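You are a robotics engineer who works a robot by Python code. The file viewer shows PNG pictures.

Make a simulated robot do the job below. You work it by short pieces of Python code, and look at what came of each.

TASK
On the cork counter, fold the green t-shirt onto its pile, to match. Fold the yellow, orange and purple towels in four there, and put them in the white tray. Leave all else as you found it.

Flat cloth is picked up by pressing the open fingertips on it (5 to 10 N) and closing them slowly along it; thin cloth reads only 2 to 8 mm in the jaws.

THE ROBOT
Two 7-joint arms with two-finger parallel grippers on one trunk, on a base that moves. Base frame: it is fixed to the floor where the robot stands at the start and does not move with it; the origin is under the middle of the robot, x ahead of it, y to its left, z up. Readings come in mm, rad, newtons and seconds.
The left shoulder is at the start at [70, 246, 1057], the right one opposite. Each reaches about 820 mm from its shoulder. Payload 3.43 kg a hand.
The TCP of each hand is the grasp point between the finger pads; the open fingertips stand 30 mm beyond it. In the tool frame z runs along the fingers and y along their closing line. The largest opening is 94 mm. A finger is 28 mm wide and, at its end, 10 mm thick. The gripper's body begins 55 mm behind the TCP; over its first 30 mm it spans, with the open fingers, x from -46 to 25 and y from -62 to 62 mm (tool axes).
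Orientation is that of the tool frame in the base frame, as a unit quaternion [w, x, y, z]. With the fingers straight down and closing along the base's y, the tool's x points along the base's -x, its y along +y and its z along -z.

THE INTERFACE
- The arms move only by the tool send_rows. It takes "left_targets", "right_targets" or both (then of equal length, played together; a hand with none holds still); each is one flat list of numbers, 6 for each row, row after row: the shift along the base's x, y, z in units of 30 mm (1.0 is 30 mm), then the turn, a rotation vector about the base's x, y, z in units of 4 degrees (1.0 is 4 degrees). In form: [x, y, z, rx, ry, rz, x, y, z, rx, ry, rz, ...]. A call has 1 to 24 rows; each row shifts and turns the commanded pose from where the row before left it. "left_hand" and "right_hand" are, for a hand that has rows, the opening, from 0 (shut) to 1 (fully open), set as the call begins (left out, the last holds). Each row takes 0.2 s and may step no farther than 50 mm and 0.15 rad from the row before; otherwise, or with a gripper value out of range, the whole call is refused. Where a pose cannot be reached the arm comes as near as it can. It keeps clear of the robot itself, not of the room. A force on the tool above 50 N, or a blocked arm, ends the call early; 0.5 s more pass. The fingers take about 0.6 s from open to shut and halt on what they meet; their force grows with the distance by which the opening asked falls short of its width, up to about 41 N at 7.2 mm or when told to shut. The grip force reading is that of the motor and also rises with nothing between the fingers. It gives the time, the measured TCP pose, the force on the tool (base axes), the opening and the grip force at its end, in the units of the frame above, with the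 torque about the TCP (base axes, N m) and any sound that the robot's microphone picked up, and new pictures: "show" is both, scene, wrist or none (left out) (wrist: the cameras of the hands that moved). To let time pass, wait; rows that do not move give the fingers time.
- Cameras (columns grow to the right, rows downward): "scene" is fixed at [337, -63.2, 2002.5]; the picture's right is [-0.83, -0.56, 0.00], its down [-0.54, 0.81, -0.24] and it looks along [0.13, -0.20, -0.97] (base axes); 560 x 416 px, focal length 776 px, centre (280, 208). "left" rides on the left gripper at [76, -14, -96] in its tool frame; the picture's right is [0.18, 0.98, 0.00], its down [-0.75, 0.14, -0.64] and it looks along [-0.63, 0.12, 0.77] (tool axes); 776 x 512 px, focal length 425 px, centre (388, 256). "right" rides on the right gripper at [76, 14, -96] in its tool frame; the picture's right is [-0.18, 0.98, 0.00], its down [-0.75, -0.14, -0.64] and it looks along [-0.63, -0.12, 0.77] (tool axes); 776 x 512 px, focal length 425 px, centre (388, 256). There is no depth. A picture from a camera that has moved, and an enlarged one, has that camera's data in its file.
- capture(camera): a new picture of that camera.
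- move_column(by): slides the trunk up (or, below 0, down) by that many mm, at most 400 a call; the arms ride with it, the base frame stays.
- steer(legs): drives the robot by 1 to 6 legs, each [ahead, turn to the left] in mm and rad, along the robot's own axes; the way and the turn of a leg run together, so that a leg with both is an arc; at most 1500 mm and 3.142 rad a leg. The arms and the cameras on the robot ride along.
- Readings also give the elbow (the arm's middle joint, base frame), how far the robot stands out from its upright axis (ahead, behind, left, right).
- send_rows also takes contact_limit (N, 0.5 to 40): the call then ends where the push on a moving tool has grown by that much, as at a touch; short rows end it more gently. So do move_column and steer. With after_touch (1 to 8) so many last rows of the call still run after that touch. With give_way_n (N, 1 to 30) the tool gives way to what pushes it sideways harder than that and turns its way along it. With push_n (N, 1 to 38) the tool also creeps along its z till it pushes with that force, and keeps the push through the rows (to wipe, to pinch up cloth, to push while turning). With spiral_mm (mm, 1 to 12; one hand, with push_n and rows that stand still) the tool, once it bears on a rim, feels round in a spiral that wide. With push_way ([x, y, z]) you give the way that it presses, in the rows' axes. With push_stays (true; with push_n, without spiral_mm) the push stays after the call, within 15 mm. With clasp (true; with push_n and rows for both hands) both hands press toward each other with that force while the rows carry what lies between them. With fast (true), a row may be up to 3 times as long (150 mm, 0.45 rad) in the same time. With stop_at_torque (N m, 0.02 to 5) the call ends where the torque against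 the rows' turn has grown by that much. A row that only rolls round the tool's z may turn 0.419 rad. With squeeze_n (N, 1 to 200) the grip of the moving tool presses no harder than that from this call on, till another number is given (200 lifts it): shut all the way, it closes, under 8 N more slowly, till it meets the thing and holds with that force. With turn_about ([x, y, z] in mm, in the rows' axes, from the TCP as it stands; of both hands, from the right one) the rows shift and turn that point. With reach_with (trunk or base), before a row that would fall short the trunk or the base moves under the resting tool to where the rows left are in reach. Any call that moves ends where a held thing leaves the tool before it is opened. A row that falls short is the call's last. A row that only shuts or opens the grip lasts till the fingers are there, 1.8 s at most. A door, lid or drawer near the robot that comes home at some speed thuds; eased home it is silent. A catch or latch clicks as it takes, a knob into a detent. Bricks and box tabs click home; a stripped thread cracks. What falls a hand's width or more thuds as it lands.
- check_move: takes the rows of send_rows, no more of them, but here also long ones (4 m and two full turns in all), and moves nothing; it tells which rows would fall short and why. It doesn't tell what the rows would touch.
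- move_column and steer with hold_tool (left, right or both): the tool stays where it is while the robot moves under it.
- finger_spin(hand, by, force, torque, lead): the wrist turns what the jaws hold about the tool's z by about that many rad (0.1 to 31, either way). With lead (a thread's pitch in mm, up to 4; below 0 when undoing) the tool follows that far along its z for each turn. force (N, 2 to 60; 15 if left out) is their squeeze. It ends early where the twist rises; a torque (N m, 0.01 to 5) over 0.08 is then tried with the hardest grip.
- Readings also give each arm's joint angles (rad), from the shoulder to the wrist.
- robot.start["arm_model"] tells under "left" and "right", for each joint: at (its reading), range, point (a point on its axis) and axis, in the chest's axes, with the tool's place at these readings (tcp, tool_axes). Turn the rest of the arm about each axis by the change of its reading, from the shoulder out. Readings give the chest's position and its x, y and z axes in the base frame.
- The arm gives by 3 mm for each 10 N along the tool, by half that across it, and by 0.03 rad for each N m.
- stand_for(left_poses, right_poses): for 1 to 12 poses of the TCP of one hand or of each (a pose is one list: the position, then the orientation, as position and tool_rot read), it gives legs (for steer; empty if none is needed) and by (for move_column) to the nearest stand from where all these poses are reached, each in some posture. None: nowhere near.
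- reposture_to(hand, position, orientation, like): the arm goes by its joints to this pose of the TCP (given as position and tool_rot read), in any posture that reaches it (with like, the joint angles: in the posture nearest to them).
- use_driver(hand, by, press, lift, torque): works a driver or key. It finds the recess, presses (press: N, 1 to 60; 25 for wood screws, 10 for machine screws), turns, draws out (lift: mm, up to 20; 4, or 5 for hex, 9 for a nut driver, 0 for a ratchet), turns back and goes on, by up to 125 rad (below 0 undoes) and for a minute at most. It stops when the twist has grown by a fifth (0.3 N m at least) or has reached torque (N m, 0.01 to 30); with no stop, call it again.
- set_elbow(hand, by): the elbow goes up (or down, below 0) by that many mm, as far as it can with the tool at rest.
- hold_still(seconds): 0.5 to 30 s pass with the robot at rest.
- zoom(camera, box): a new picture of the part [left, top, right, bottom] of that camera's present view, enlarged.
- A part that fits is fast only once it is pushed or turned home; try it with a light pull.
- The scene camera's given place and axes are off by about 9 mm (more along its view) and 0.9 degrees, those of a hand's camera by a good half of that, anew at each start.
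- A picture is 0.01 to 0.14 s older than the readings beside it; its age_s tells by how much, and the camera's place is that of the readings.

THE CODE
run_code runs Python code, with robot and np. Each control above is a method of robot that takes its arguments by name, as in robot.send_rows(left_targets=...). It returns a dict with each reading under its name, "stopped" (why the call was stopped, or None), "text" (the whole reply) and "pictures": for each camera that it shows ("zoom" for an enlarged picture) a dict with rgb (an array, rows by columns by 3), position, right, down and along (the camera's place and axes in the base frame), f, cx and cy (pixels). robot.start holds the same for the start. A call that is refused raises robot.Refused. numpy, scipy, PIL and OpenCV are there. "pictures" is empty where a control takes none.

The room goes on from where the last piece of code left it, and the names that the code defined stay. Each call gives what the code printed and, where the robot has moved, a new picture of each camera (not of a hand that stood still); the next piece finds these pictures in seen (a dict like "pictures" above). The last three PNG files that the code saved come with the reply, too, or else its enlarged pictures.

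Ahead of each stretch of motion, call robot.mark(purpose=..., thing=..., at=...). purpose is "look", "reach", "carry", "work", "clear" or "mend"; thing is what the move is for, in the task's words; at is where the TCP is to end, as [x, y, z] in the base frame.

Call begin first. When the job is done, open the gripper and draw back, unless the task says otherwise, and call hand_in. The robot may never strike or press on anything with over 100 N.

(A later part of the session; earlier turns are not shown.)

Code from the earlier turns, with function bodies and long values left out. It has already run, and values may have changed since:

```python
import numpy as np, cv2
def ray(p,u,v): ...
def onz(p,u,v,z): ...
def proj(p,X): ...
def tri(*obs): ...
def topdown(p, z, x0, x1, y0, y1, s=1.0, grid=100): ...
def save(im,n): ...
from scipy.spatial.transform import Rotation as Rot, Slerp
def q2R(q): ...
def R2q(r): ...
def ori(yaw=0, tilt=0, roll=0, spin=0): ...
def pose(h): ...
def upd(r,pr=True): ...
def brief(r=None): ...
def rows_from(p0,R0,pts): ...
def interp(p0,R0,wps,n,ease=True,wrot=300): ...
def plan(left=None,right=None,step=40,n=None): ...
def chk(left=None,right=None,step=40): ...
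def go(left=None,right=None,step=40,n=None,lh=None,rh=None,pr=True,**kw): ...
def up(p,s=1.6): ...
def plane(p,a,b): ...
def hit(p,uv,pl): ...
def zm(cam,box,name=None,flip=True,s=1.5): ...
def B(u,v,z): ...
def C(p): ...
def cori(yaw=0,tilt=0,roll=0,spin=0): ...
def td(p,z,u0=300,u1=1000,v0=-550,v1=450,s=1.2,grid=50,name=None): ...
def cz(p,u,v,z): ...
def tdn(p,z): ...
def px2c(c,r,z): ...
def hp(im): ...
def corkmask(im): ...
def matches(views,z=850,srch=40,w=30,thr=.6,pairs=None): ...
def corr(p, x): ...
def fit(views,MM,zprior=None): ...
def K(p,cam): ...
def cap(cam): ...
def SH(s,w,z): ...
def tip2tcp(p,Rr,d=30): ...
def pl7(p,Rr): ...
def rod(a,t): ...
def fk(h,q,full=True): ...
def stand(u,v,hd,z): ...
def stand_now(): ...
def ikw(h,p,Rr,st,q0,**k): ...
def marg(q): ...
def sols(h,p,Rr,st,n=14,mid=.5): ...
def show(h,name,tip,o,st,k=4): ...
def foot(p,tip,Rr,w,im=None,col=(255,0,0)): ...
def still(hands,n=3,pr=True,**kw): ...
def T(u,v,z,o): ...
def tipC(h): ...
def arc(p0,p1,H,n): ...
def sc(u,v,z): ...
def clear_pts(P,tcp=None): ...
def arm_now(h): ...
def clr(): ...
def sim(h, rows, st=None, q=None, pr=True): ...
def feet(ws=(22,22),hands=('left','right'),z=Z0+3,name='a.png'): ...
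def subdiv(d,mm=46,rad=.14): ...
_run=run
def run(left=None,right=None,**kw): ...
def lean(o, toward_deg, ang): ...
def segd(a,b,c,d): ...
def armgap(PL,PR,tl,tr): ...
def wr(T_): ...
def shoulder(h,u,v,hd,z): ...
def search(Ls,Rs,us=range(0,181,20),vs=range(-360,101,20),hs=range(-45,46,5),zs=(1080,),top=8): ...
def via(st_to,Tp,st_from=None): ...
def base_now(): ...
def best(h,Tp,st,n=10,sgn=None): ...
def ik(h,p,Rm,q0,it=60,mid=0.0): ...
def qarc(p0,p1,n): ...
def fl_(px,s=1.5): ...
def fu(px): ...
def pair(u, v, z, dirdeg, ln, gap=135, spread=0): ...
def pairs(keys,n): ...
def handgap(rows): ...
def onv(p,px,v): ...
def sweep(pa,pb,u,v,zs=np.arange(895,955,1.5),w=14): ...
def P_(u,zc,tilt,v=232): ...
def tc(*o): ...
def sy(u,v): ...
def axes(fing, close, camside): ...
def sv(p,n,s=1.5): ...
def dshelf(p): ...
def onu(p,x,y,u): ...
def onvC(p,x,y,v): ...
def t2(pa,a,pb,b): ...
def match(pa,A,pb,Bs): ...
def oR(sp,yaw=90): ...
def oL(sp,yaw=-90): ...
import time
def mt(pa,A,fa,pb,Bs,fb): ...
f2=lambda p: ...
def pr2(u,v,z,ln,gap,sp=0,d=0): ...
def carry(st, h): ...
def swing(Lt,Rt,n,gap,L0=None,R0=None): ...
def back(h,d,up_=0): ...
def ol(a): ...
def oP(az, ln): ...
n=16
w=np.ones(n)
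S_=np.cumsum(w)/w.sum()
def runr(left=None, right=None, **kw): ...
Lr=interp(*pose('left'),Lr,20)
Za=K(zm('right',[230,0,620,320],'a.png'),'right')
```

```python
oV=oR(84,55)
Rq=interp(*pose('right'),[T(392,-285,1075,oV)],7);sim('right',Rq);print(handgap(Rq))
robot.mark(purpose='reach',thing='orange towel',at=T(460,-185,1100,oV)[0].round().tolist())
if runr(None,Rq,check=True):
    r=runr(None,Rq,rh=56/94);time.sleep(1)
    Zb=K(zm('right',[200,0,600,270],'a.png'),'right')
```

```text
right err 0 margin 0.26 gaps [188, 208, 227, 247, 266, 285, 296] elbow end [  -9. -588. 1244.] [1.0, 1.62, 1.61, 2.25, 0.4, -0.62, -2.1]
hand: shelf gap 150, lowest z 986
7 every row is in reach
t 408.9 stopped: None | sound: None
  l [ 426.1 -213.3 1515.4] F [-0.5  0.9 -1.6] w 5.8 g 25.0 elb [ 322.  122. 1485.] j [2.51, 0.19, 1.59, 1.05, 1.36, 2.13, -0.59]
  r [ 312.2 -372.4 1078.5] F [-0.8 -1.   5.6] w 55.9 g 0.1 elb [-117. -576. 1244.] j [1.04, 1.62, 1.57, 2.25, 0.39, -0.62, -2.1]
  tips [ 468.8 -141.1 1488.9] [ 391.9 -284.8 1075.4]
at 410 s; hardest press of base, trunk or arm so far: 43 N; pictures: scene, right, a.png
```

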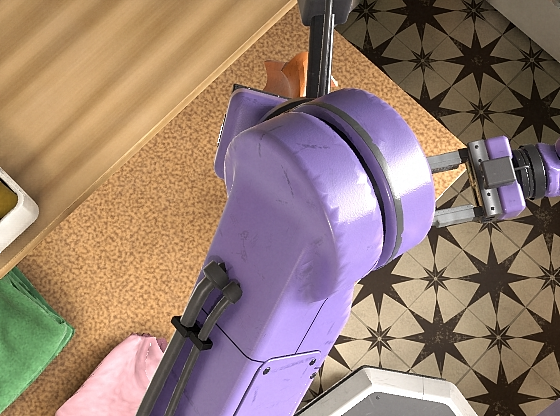

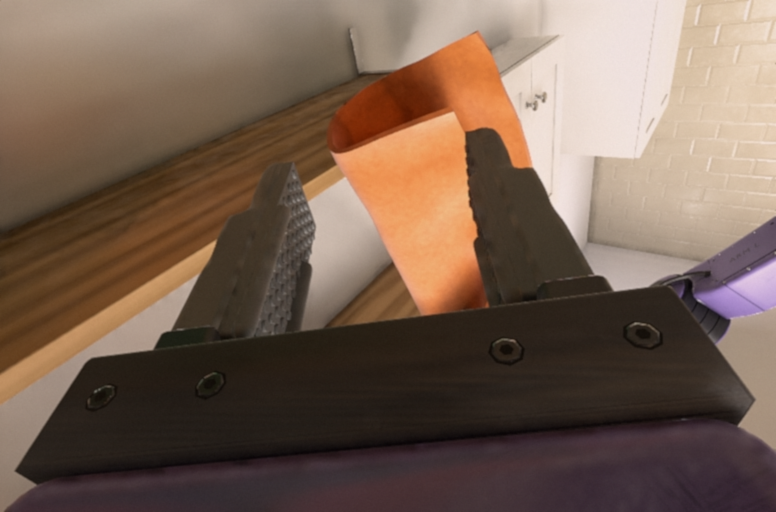

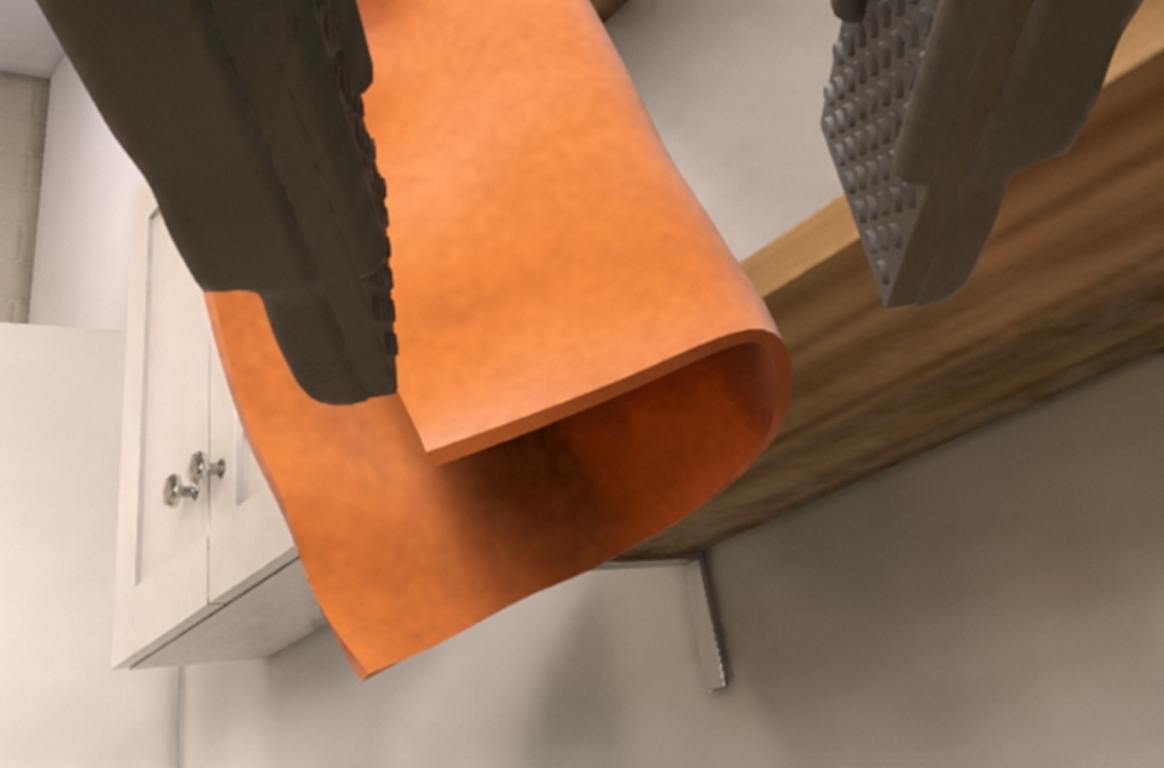

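```python
print('near corner',t2(Za,(538,685),Zb,(430,458)))
print('short hem',mt(Za,[(600,657),(660,628),(720,597),(765,579),(795,615)],fl_,Zb,[(430,458),(520,425),(620,385),(700,350),(760,334),(788,380)],fl_))
print('long hem',mt(Za,[(520,635),(495,570)],fl_,Zb,[(428,452),(410,420),(397,395),(375,340)],fl_))
print('far hem',mt(Za,[(770,675),(720,718),(640,763)],fl_,Zb,[(788,400),(750,465),(680,520),(590,570),(500,610),(365,678)],fl_))
print('far long hem',mt(Za,[(458,765),(425,700),(395,620),(372,510)],fl_,Zb,[(365,678),(325,615),(285,515),(240,420),(210,300)],fl_))
print([onvC(Zb,*fl_((365,678)),v).round().tolist() for v in (-130,-110,-90,-70)])
```

```text
near corner (array([ 453.6, -125.7, 1099.6]), array([0.6, 0.6]))
short hem [([459.0, -242.0, 1080.0], 0.1), ([480.0, -222.0, 1090.0], 0.0), ([571.0, 35.0, 1161.0], 0.0), ([647.0, 185.0, 1206.0], 0.0), ([538.0, -170.0, 1103.0], 4.0)]
long hem [([449.0, -119.0, 1118.0], 0.1), ([443.0, -120.0, 1137.0], 5.0)]
far hem [([537.0, -132.0, 1089.0], 0.1), ([520.0, -117.0, 1080.0], 0.1), ([487.0, -125.0, 1070.0], 0.0)]
far long hem [([425.0, -114.0, 1080.0], 0.1), ([415.0, -116.0, 1102.0], 0.2), ([405.0, -117.0, 1130.0], 0.1), ([400.0, -120.0, 1155.0], 14.8)]
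[[431.0, -130.0, 1052.0], [441.0, -110.0, 1055.0], [451.0, -90.0, 1058.0], [461.0, -70.0, 1061.0]]
at 410 s; hardest press of base, trunk or arm so far: 43 N; pictures: none, as the robot has not moved
```

```python
n=12;w=np.ones(n);w[[0,-1]]=.35;w[[1,-2]]=.7;S_=np.cumsum(w)/w.sum()
Lr=[T(468,-141,1489+6*s,lean(cori(-240+75*s),140-6*s,28+4*s)) for s in S_]
oV=oR(104,70)
Rq=interp(*pose('right'),[T(402,-262,1052,oV)],n);sim('right',Rq);sim('left',Lr);print(handgap(Rq))
robot.mark(purpose='reach',thing='orange towel',at=T(440,-140,1080,oV)[0].round().tolist())
if runr(Lr,Rq,check=True):
    r=runr(Lr,Rq,rh=44/94);clr()
    upd(robot.hold_still(seconds=3),False);time.sleep(2)
    Za=K(zm('right',[200,0,600,270],'a.png'),'right')
```

```text
right err 0 margin 0.28 gaps [295, 293, 291, 290, 288, 287, 286, 285, 284, 283, 282, 282] elbow end [  74. -579. 1183.] [0.95, 1.27, 1.52, 1.86, 0.69, -1.22, -2.12]
left err 0 margin 0.46 gaps [171, 171, 171, 172, 172, 172, 172, 172, 172, 172, 172, 172] elbow end [ 309.  194. 1473.] [2.44, 0.25, 1.72, 1.12, 1.3, 2.09, 0.8]
hand: shelf gap 230, lowest z 919
12 every row is in reach
t 413.2 stopped: None | sound: None
  l [ 426.2 -211.5 1519.6] F [-0.9  1.4 -1.5] w 5.5 g 23.6 elb [ 340.  136. 1473.] j [2.44, 0.26, 1.71, 1.13, 1.31, 2.07, 0.81]
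  r [ 333.1 -356.2 1044.5] F [-1.3 -0.2  7.5] w 43.9 g 0.0 elb [ -33. -584. 1184.] j [0.96, 1.27, 1.51, 1.86, 0.69, -1.21, -2.12]
  tips [ 468.7 -141.8 1494.2] [ 402.5 -262.2 1051.6]
   left elbow [ 309.  195. 1473.] wrist [ 386.  -57. 1681.] shelf gap [309. 192. 173.]
   right elbow [  74. -580. 1184.] wrist [ 329. -462. 1000.] shelf gap [503. 302. 282.]
at 417 s; hardest press of base, trunk or arm so far: 43 N; pictures: scene, right, left, a.png
```

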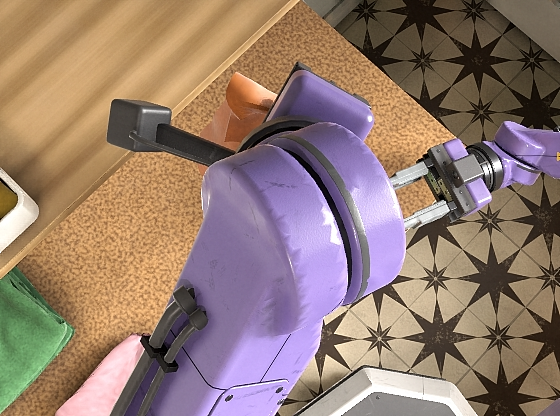

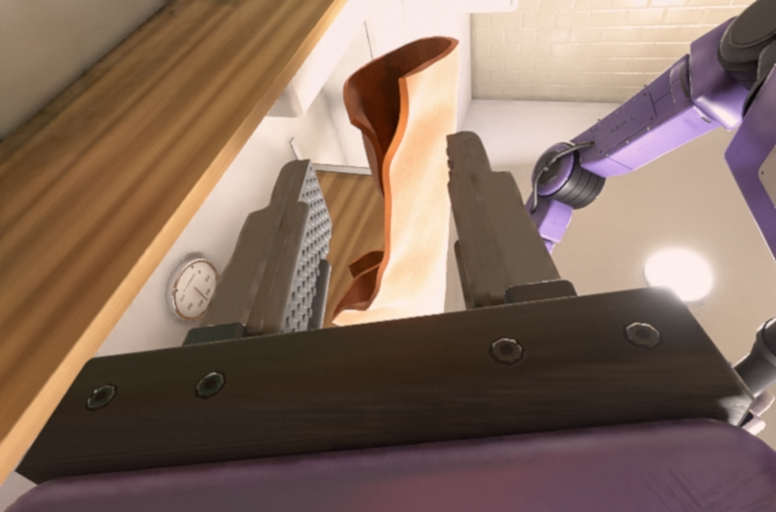

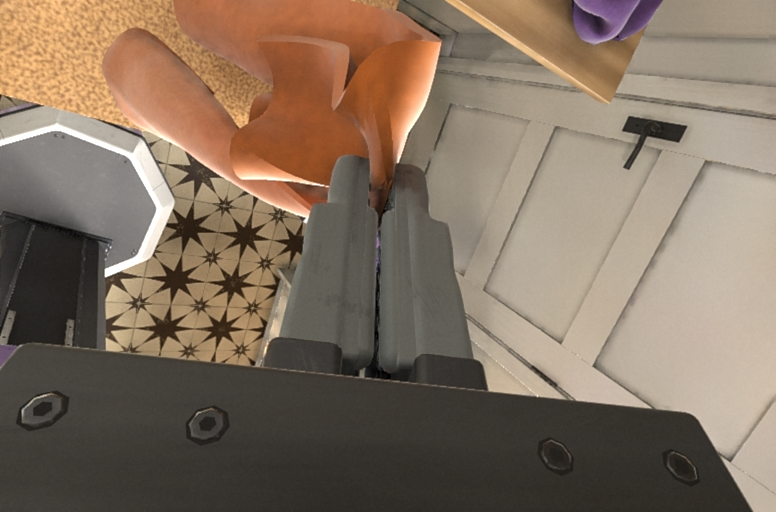

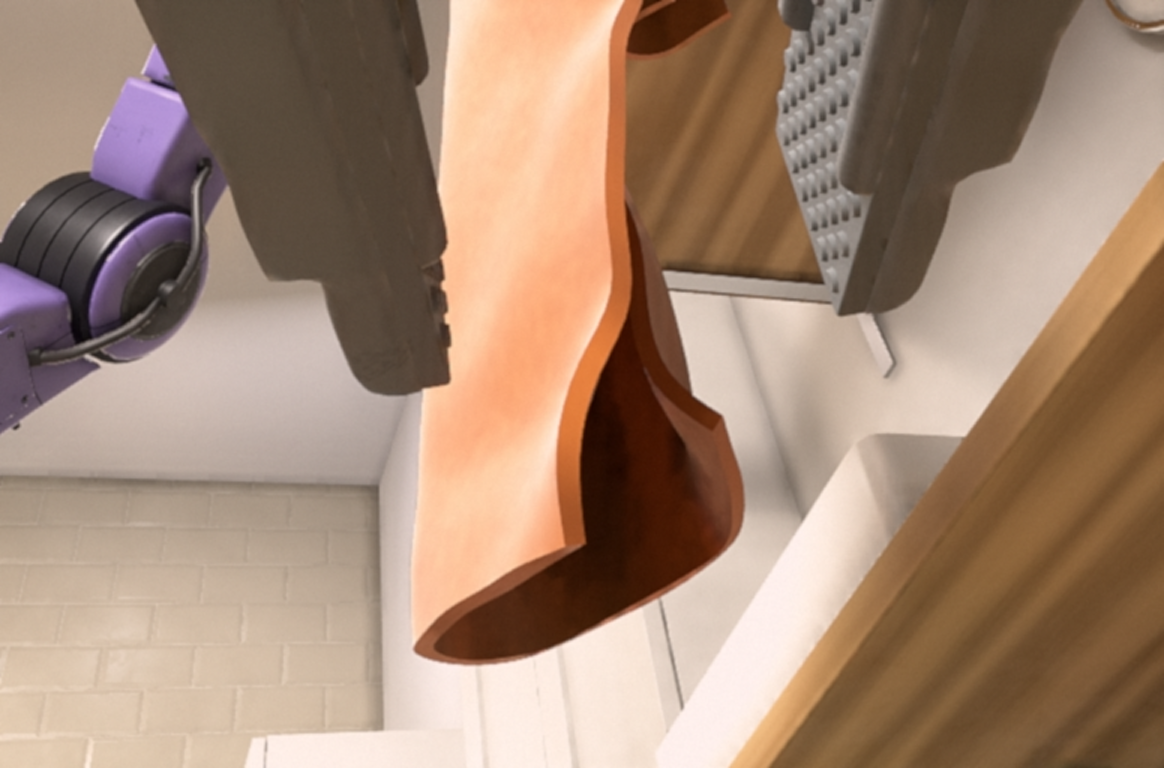

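```python
for z in (1050,1060,1070,1080): print(cz(Za,*fl_((573,543)),z).round(), cz(Za,*fl_((470,600)),z+15).round())
oV=oR(106,84)
Rq=interp(*pose('right'),[T(440,-225,1057,oV)],4)
if runr(None,Rq,check=True):
    r=runr(None,Rq)
    Zb=K(zm('right',[200,0,600,270],'a.png'),'right')
```

```text
[ 413. -201. 1050.] [ 408. -159. 1065.]
[ 419. -185. 1060.] [ 413. -142. 1075.]
[ 426. -170. 1070.] [ 418. -125. 1085.]
[ 432. -154. 1080.] [ 423. -108. 1095.]
4 every row is in reach
t 418.4 stopped: None | sound: None
  l [ 426.1 -211.2 1519.8] F [-0.9  1.3 -1.8] w 5.5 g 23.4 elb [ 340.  136. 1473.] j [2.44, 0.26, 1.71, 1.13, 1.31, 2.07, 0.82]
  r [ 383.3 -328.9 1049.2] F [-2.1  0.   6.9] w 43.9 g 0.1 elb [  42. -567. 1155.] j [1.02, 0.99, 1.56, 1.58, 0.62, -1.43, -1.81]
  tips [ 468.6 -141.5 1494.4] [ 439.7 -224.8 1057.4]
at 419 s; hardest press of base, trunk or arm so far: 43 N; pictures: scene, right, a.png
```

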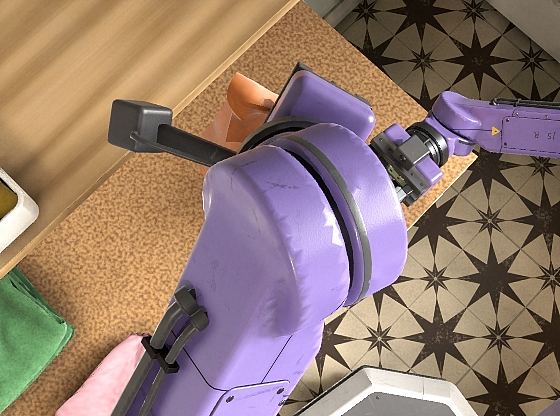

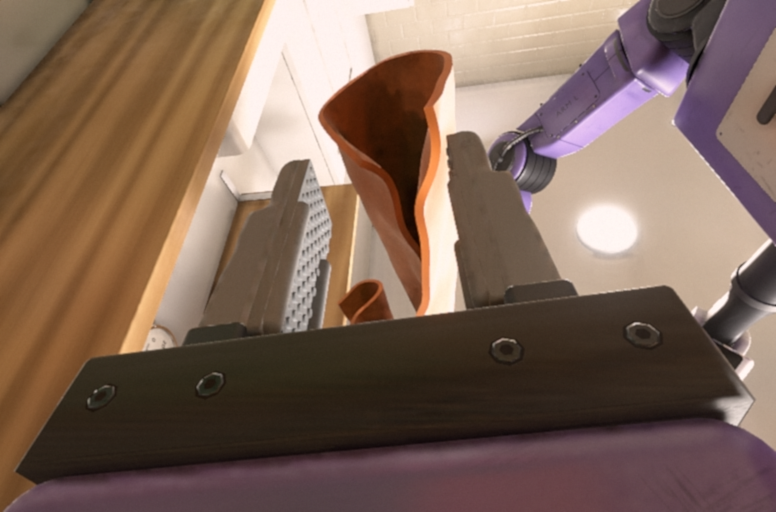

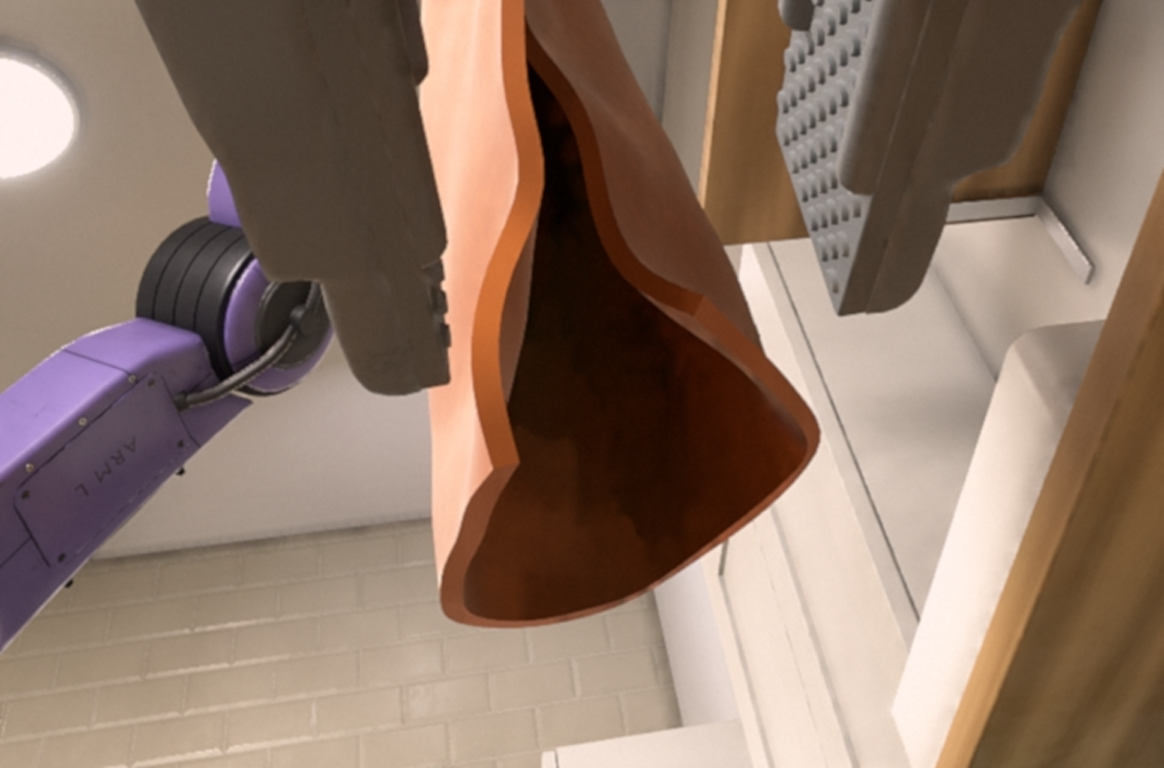

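```python
print('corner',t2(Za,(574,545),Zb,(506,466)))
print('other',t2(Za,(718,422),Zb,(700,303)))
print('short hem',mt(Za,[(540,565),(500,585),(460,612),(425,648)],fl_,Zb,[(506,466),(478,510),(465,560),(452,600),(470,622)],fl_))
print('long hem',mt(Za,[(570,490),(570,430),(590,370),(618,300)],fl_,Zb,[(506,466),(492,410),(486,350),(495,285),(528,200),(530,140)],fl_))
```

```text
corner (array([ 425.9, -168.3, 1069.9]), array([0.5, 0.5]))
other (array([ 465.2, -164. , 1103.1]), array([0.2, 0.2]))
short hem [([424.0, -156.0, 1074.0], 0.0), ([421.0, -137.0, 1081.0], 0.1), ([419.0, -113.0, 1090.0], 0.1), ([419.0, -80.0, 1100.0], 0.0)]
long hem [([424.0, -176.0, 1077.0], 0.0), ([425.0, -179.0, 1087.0], 0.1), ([428.0, -186.0, 1096.0], 0.1), ([434.0, -193.0, 1108.0], 0.1)]
at 419 s; hardest press of base, trunk or arm so far: 43 N; pictures: none, as the robot has not moved
```

```python
oG=oR(111,92);G=T(423,-149,1093,oG)
Rq=interp(*pose('right'),[(G[0]-oG.apply([0,0,50]),oG),G],5);sim('right',Rq);print(handgap(Rq))
robot.mark(purpose='reach',thing='orange towel',at=G[0].round().tolist())
if runr(None,Rq,check=True):
    r=runr(None,Rq,rh=34/94)
    Zb=K(zm('right',[250,50,540,280],'a.png'),'right')
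```

```text
right err 0 margin 0.86 gaps [217, 213, 209, 204, 202] elbow end [ 175. -529. 1144.] [1.04, 0.86, 1.56, 1.66, 0.62, -1.37, -1.81]
hand: shelf gap 163, lowest z 922
5 every row is in reach
t 420.3 stopped: None | sound: None
  l [ 425.8 -211.3 1520. ] F [-0.7  1.2 -1.8] w 5.5 g 23.8 elb [ 340.  136. 1473.] j [2.44, 0.26, 1.72, 1.13, 1.31, 2.07, 0.82]
  r [ 384.1 -251.  1082.1] F [-1.7  0.   7.2] w 34.0 g 0.0 elb [  76. -552. 1145.] j [1.04, 0.85, 1.56, 1.66, 0.63, -1.37, -1.82]
  tips [ 468.3 -141.7 1494.6] [ 422.4 -148.9 1093. ]
at 420 s; hardest press of base, trunk or arm so far: 43 N; pictures: scene, right, a.png
```

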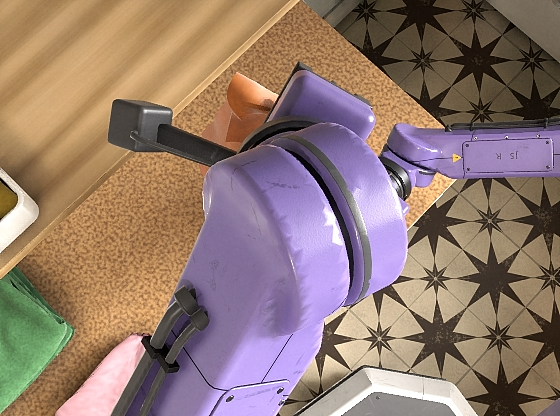

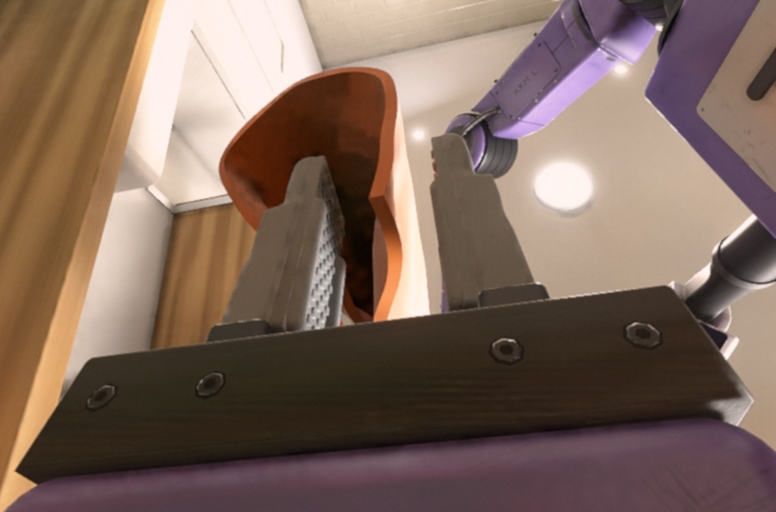

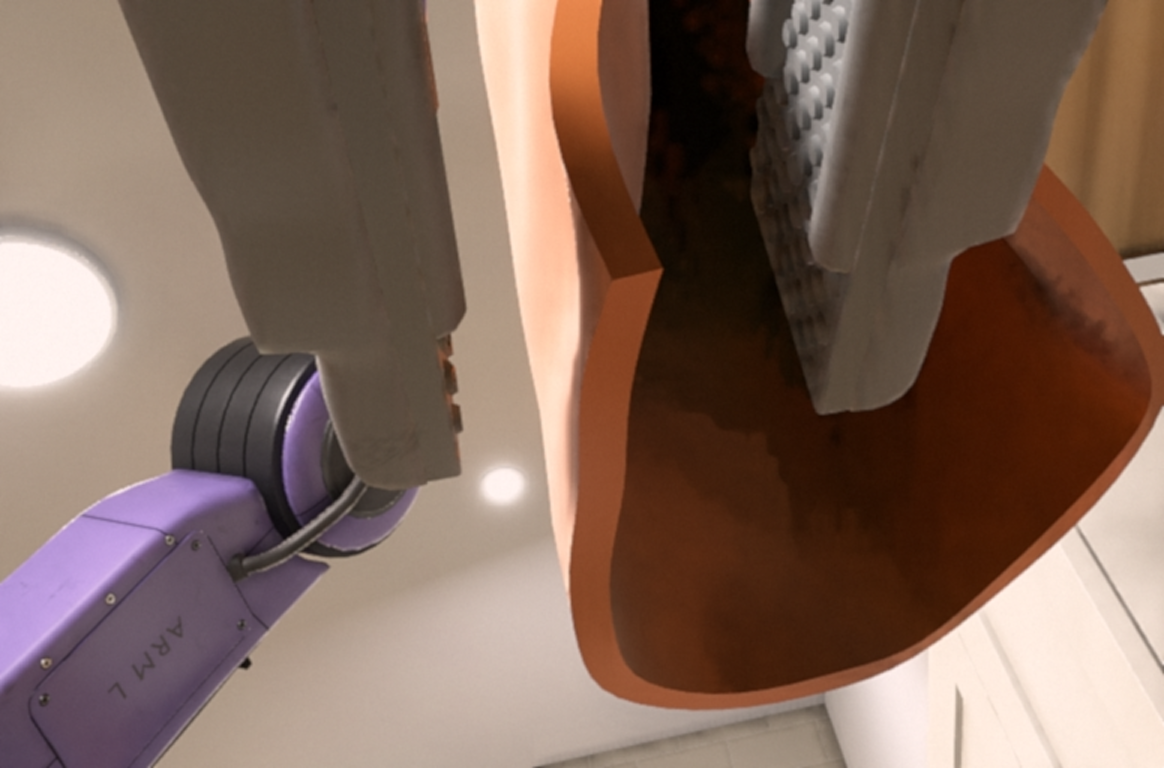

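```python
r=still(['right'],3,right_hand=0,squeeze_n=32)
Rt2=T(460,-320,1450,lean(oR(10,95),180,14));Lt2=T(445,-190,1130,oL(62,-100))
Ls,Rs=swing(Lt2,Rt2,20,170)
ql=sim('left',Ls);qr=sim('right',Rs);print(handgap(Ls),handgap(Rs))
print([round(np.linalg.norm((a[0]+a[1].apply([0,0,30]))-(b[0]+b[1].apply([0,0,30])))) for a,b in zip(Ls,Rs)])
print([C(a[0]).round().tolist() for a in Ls[::3]])
L5=interp(*Lt2,[T(452,-100,1075,oL(80,-98))],5);sim('left',L5,q=ql)
runr(Ls,Rs,check=True)
```

```text
t 422.6 stopped: None | sound: None
  l [ 425.9 -211.1 1520. ] F [-0.6  1.3 -1.7] w 5.5 g 23.8 elb [ 340.  136. 1473.] j [2.44, 0.26, 1.71, 1.13, 1.31, 2.07, 0.82]
  r [ 384.4 -251.1 1081.4] F [-1.9 -0.2  7.5] w 6.8 g 36.7 elb [  76. -552. 1144.] j [1.04, 0.85, 1.56, 1.65, 0.63, -1.37, -1.82]
left err 0 margin 0.53 gaps [166, 157, 153, 150, 148, 150, 155, 161, 168, 174, 182, 192, 182, 165, 148, 131, 116, 108, 103, 103] elbow end [ 374.  318. 1196.] [1.3, 0.76, 1.82, 1.95, 1.74, 0.85, 2.29]
right err 0 margin 0.45 gaps [192, 175, 160, 150, 147, 149, 154, 164, 179, 196, 216, 232, 211, 194, 181, 172, 167, 165, 162, 160] elbow end [ 162. -457. 1459.] [2.52, 0.57, 1.33, 1.12, 0.04, -2.41, -0.27]
hand: shelf gap 85, lowest z 1092 hand: shelf gap 134, lowest z 960
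[388, 357, 328, 300, 275, 253, 235, 221, 211, 205, 205, 208, 216, 228, 244, 263, 284, 308, 332, 346]
[[462.0, -105.0, 1511.0], [475.0, -18.0, 1440.0], [477.0, -2.0, 1372.0], [476.0, -17.0, 1329.0], [476.0, -33.0, 1293.0], [470.0, -61.0, 1235.0], [454.0, -141.0, 1158.0]]
left err 0 margin 0.46 gaps [101, 99, 100, 107, 113] elbow end [ 291.  390. 1134.] [0.74, 1.02, 2.1, 1.99, 2.24, 0.79, 1.55]
20 every row is in reach
at 423 s; hardest press of base, trunk or arm so far: 43 N; pictures: scene, right
```

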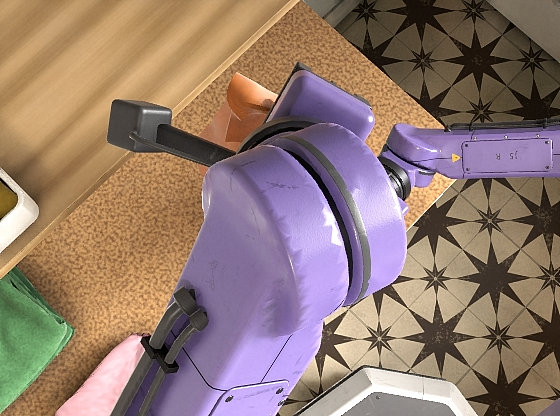

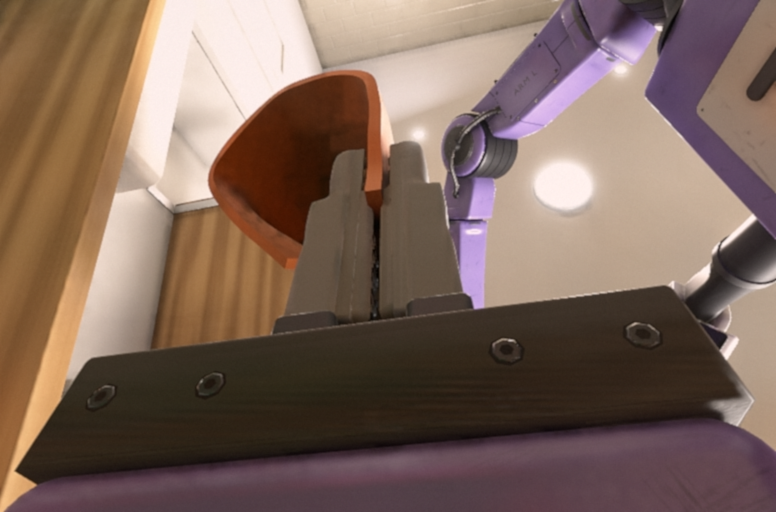

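```python
robot.mark(purpose='work',thing='orange towel',at=Rt2[0].round().tolist())
r=runr(Ls,Rs)
if not r['stopped']:
    robot.mark(purpose='clear',thing='orange towel',at=L5[-1][0].round().tolist())
    still(['left'],1,left_hand=50/94,pr=False);r=runr(L5)
    upd(robot.hold_still(seconds=3),False);time.sleep(2.5)
    Za=K(zm('left',[200,0,600,300],'a.png'),'left')
    Zs=K(zm('scene',[280,0,560,260],'b.png',flip=False,s=2),'scene')
```

```text
t 427.5 stopped: None | sound: None
  l [ 412.5 -243.2 1144.4] F [-1.2  3.  -1.6] w 5.7 g 23.9 elb [ 425.  245. 1193.] j [1.28, 0.75, 1.83, 1.95, 1.73, 0.85, 2.28]
  r [ 387.3 -402.2 1478.5] F [ 0.  -0.6  0.5] w 6.8 g 36.4 elb [  75. -477. 1461.] j [2.53, 0.56, 1.31, 1.11, 0.05, -2.4, -0.28]
  tips [ 445.3 -190.1 1130.5] [ 460.7 -319.6 1449.7]
t 429.9 stopped: None | sound: None
  l [ 436.  -152.5 1080. ] F [-1.8  3.9 -1.9] w 49.5 g 0.0 elb [ 357.  331. 1134.] j [0.75, 1.02, 2.1, 1.99, 2.24, 0.79, 1.56]
  r [ 386.9 -402.2 1478.8] F [ 0.2 -0.3  0.8] w 6.8 g 36.4 elb [  74. -477. 1461.] j [2.54, 0.56, 1.31, 1.11, 0.05, -2.4, -0.28]
  tips [ 452.5  -99.8 1074.7] [ 460.4 -319.7 1450. ]
at 436 s; hardest press of base, trunk or arm so far: 43 N; pictures: scene, right, left, a.png, b.png
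```

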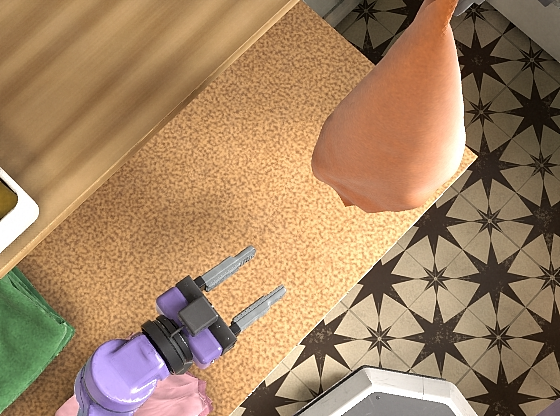

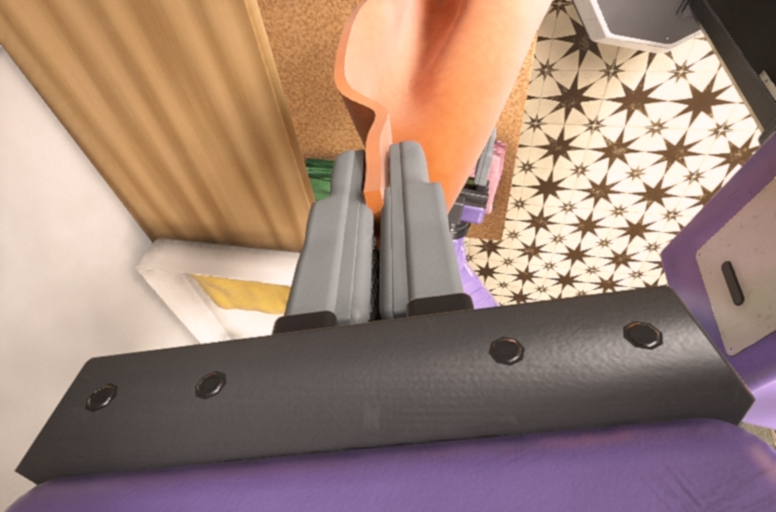

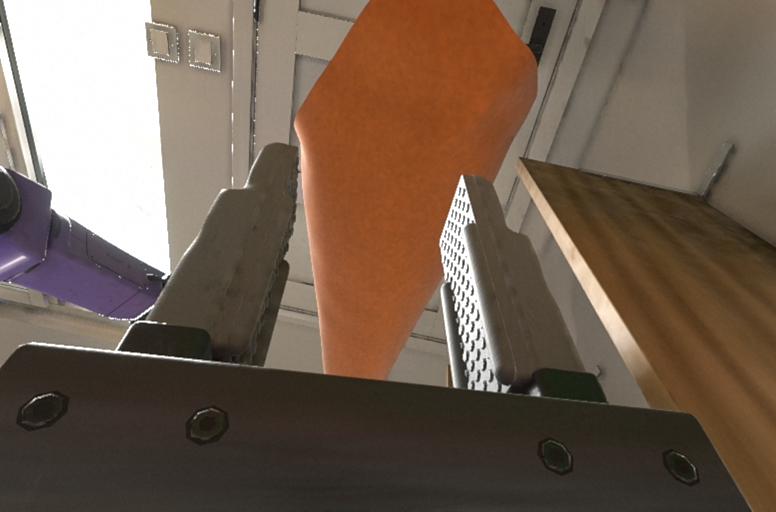

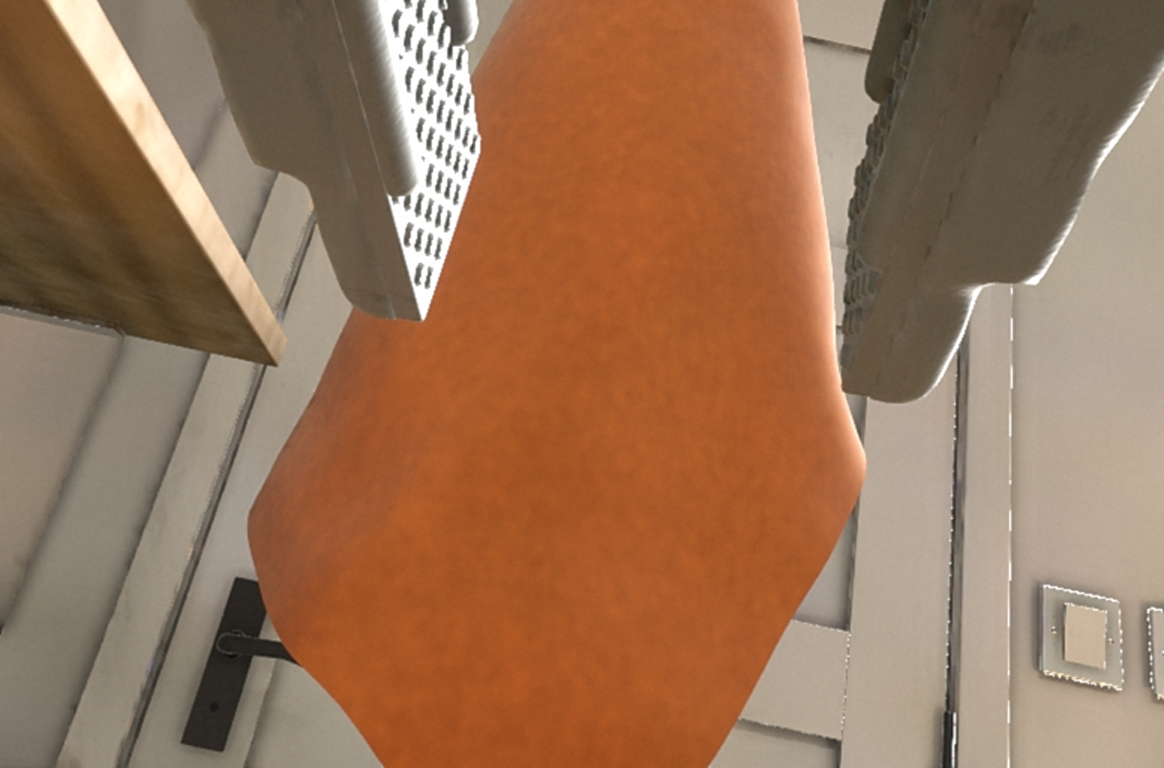

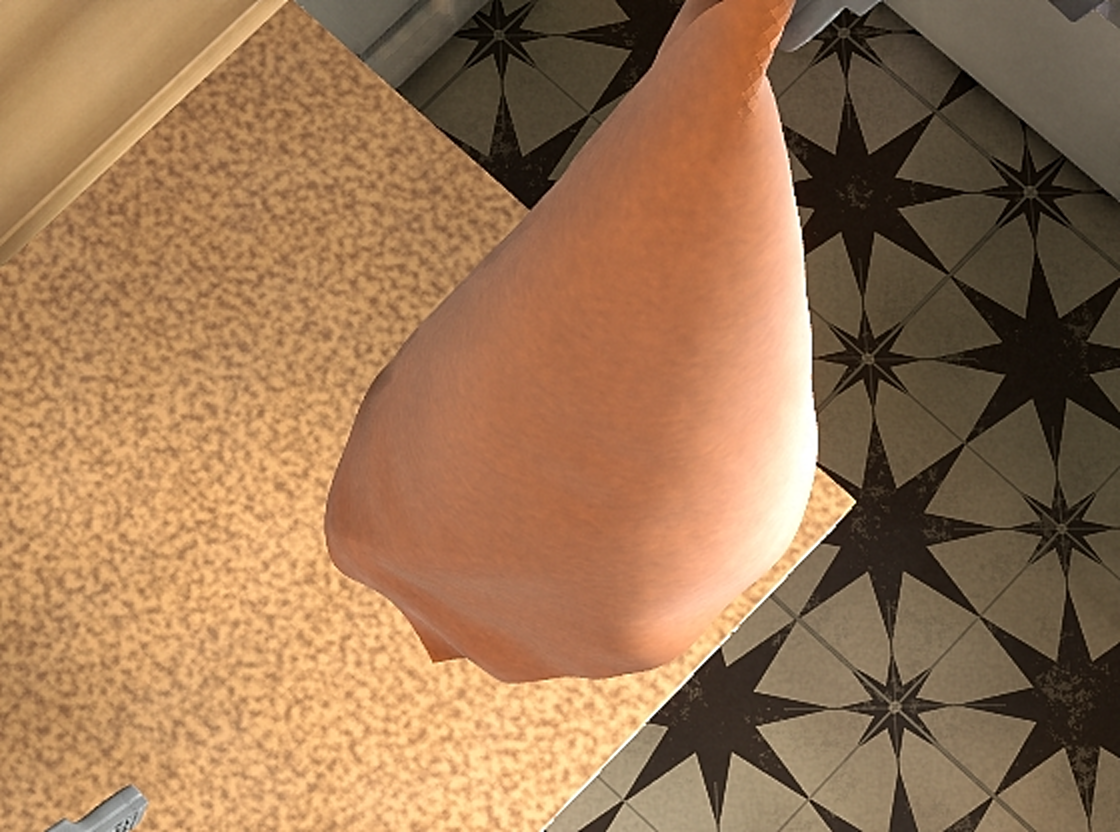

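```python
p,o=pose('right');oT=lean(cori(205),200,38)
n=16;Rq=interp(p,o,[T(470,-310,1455,oT)],n);sim('right',Rq);print(handgap(Rq))
robot.mark(purpose='work',thing='orange towel',at=Rq[-1][0].round().tolist())
if runr(None,Rq,check=True):
    r=runr(None,Rq);clr()
    upd(robot.hold_still(seconds=3),False);time.sleep(2.5)
    Za=K(zm('left',[200,0,600,300],'a.png'),'left')
    Zs=K(zm('scene',[280,0,560,260],'b.png',flip=False,s=2),'scene')
```

```text
right err 0 margin 0.39 gaps [161, 164, 167, 171, 175, 179, 183, 188, 192, 196, 199, 203, 206, 209, 211, 212] elbow end [ 199. -508. 1366.] [2.01, 0.73, 2.18, 1.53, -0.61, -2.33, -1.98]
hand: shelf gap 127, lowest z 1490
16 every row is in reach
t 439.9 stopped: None | sound: None
  l [ 434.8 -152.  1079.5] F [-1.6  3.9 -2. ] w 49.5 g 0.1 elb [ 355.  330. 1130.] j [0.72, 1.01, 2.13, 1.99, 2.21, 0.8, 1.57]
  r [ 386.2 -393.4 1478.8] F [-0.2 -0.9  1.4] w 6.8 g 36.4 elb [  94. -538. 1371.] j [2.05, 0.75, 2.12, 1.54, -0.62, -2.27, -2.02]
  tips [ 451.1  -99.5 1074.2] [ 468.8 -310.  1455.2]
   left elbow [ 289.  390. 1130.] wrist [ 481.  115. 1113.] shelf gap [292. 114. 116.]
   right elbow [ 191. -512. 1371.] wrist [ 341. -357. 1628.] shelf gap [416. 238. 214.]
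at 443 s; hardest press of base, trunk or arm so far: 43 N; pictures: scene, right, a.png, b.png
```

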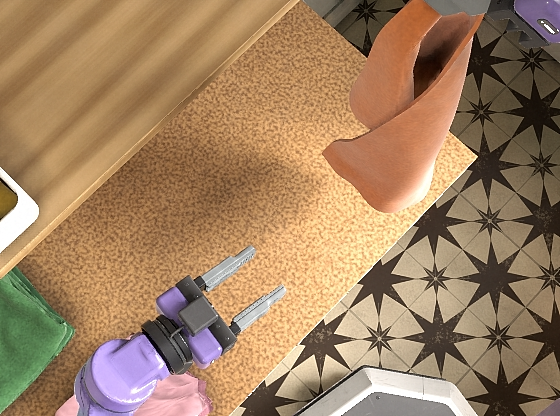

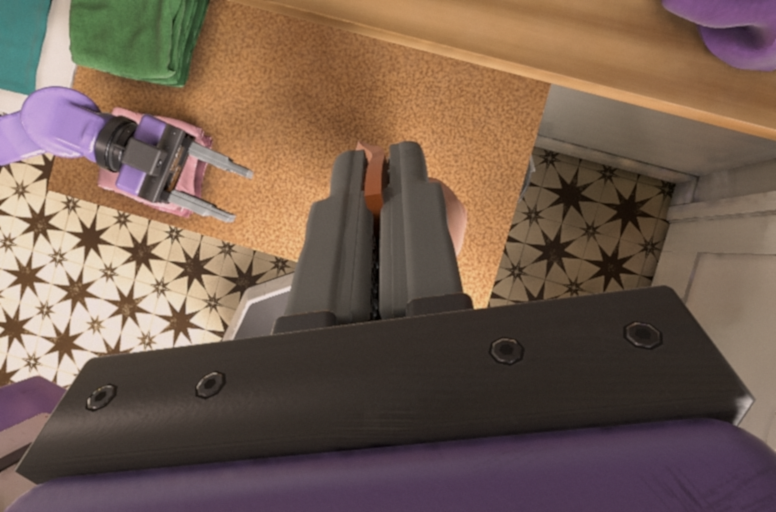

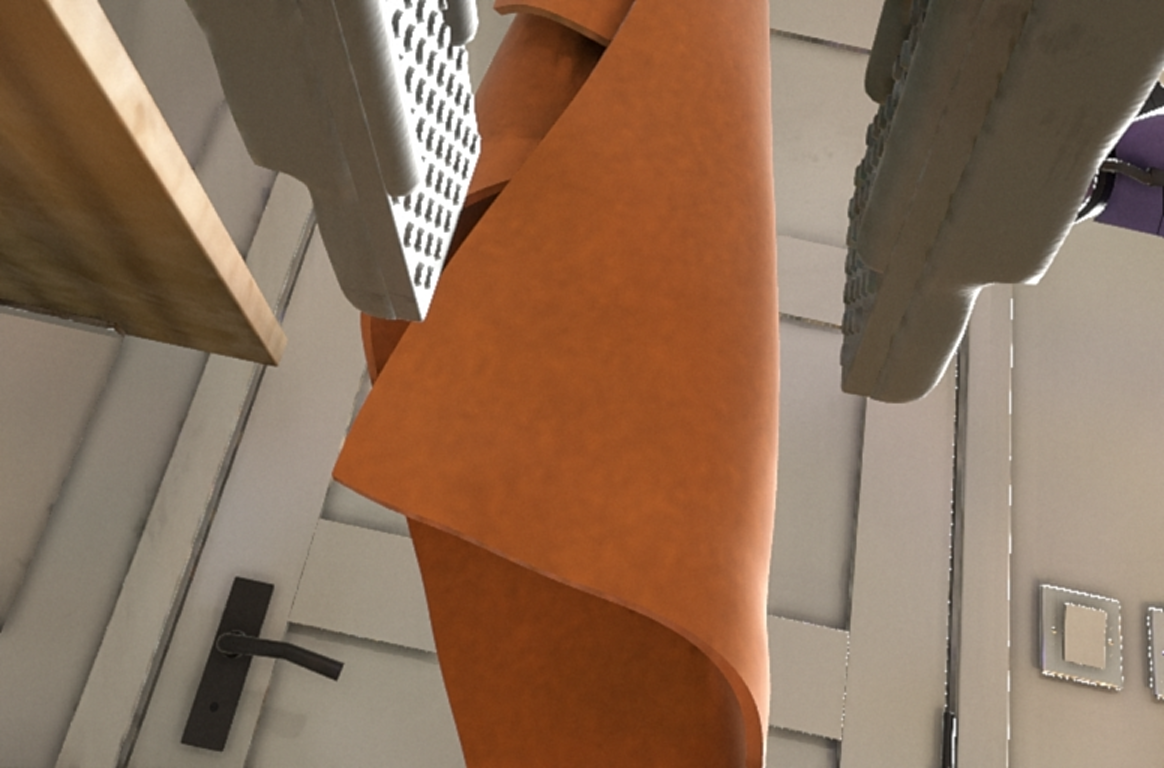

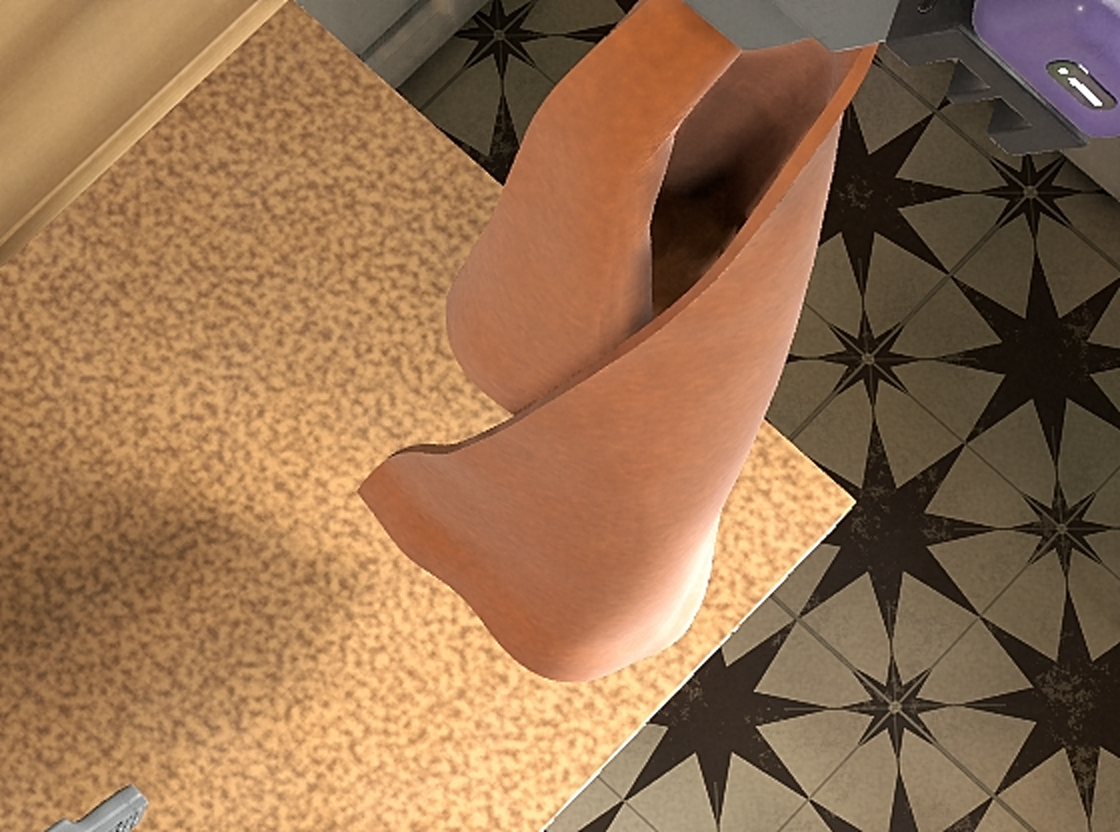

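```python
print('c1',mt(Za,[(335,478)],fl_,Zs,[(358,492)],f2))
print('side',mt(Za,[(400,512),(480,548),(560,580),(650,617)],fl_,Zs,[(358,492),(400,548),(450,588),(500,650),(550,680)],f2))
print('top',mt(Za,[(370,390),(430,300),(505,185),(600,55)],fl_,Zs,[(358,492),(395,453),(450,447),(520,410),(620,352),(700,280)],f2))
p,o=pose('right')
for a in (45,60,70):
    for keep in (0,1):
        oT=Rot.from_euler('z',a,degrees=True)*o if not keep else lean(cori(205+a),200+a*.5,38)
        Rq=interp(p,o,[T(455,-300,1455,oT)],10);print(a,keep);sim('right',Rq)
```

```text
c1 [([508.0, -257.0, 1063.0], 0.2)]
side [([490.0, -254.0, 1058.0], 0.1), ([468.0, -255.0, 1054.0], 0.2), ([448.0, -255.0, 1051.0], 0.1), ([425.0, -253.0, 1047.0], 0.0)]
top [([504.0, -251.0, 1085.0], 0.2), ([498.0, -265.0, 1116.0], 0.1), ([486.0, -261.0, 1153.0], 0.2), ([467.0, -265.0, 1207.0], 0.0)]
45 0
right err 0 margin 0.3 gaps [212, 209, 206, 203, 199, 194, 189, 184, 179, 175] elbow end [ 217. -498. 1355.] [1.94, 0.67, 2.26, 1.26, -0.17, -2.48, -2.61]
45 1
right err 0 margin 0.25 gaps [213, 213, 213, 213, 212, 211, 210, 209, 207, 207] elbow end [ 211. -508. 1349.] [1.91, 0.71, 2.32, 1.46, -0.43, -2.39, -2.66]
60 0
right err 0 margin 0.23 gaps [211, 207, 201, 195, 189, 181, 173, 165, 153, 146] elbow end [ 223. -484. 1370.] [2.0, 0.62, 2.14, 1.08, 0.1, -2.63, -2.77]
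60 1
right err 0 margin 0.17 gaps [213, 213, 212, 211, 209, 207, 205, 202, 199, 197] elbow end [ 223. -500. 1341.] [1.86, 0.66, 2.4, 1.4, -0.35, -2.5, -2.84]
70 0
right err 0 margin 0.1 gaps [210, 205, 198, 190, 181, 172, 162, 147, 131, 123] elbow end [ 222. -471. 1389.] [2.09, 0.57, 1.96, 0.94, 0.35, -2.76, -2.87]
70 1
right err 0 margin 0.09 gaps [213, 213, 212, 210, 207, 205, 201, 197, 193, 190] elbow end [ 235. -491. 1335.] [1.82, 0.61, 2.48, 1.36, -0.27, -2.63, -2.89]
at 443 s; hardest press of base, trunk or arm so far: 43 N; pictures: none, as the robot has not moved
```

```python
p,o=pose('right');n=12;w=np.ones(n);w[[0,-1]]=.35;w[[1,-2]]=.7;S_=np.cumsum(w)/w.sum()
Rq=[T(469-7*s,-310+8*s,1455,Rot.from_euler('z',62*s,degrees=True)*o) for s in S_]
oA=oL(78,-110)
L3_=interp(*pose('left'),[T(462,-160,1090,oA)],n);sim('left',L3_);sim('right',Rq);print(handgap(L3_))
robot.mark(purpose='reach',thing='orange towel',at=T(422,-270,1073,oA)[0].round().tolist())
if runr(L3_,Rq,check=True):
    r=runr(L3_,Rq,lh=46/94);clr()
    upd(robot.hold_still(seconds=3),False);time.sleep(2.5)
    Za=K(zm('left',[200,0,600,300],'a.png'),'left')
    Zs=K(zm('scene',[280,0,560,260],'b.png',flip=False,s=2),'scene')
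```

```text
left err 0 margin 0.44 gaps [111, 105, 100, 95, 89, 84, 79, 74, 68, 63, 58, 55] elbow end [ 347.  320. 1125.] [0.95, 0.73, 2.02, 1.72, 2.09, 1.06, 1.55]
right err 0 margin 0.19 gaps [212, 209, 205, 199, 193, 186, 178, 169, 160, 149, 139, 135] elbow end [ 225. -478. 1376.] [2.02, 0.59, 2.1, 1.01, 0.14, -2.67, -2.8]
hand: shelf gap 65, lowest z 995
12 every row is in reach
t 446.3 stopped: None | sound: None
  l [ 439.2 -216.6 1096.1] F [-1.5  4.1 -1.6] w 45.4 g 0.0 elb [ 399.  251. 1126.] j [0.95, 0.73, 2.02, 1.72, 2.1, 1.06, 1.54]
  r [ 393.5 -398.5 1479.3] F [-0.6 -0.3  2.3] w 6.8 g 36.0 elb [ 134. -511. 1376.] j [2.02, 0.59, 2.1, 1.02, 0.13, -2.66, -2.81]
  tips [ 461.2 -160.5 1090. ] [ 462.2 -301.8 1455.7]
   left elbow [ 347.  320. 1126.] wrist [ 535.   42. 1135.] shelf gap [236.  56.  58.]
   right elbow [ 225. -478. 1377.] wrist [ 442. -436. 1629.] shelf gap [385. 136. 138.]
at 450 s; hardest press of base, trunk or arm so far: 43 N; pictures: scene, right, left, a.png, b.png
```

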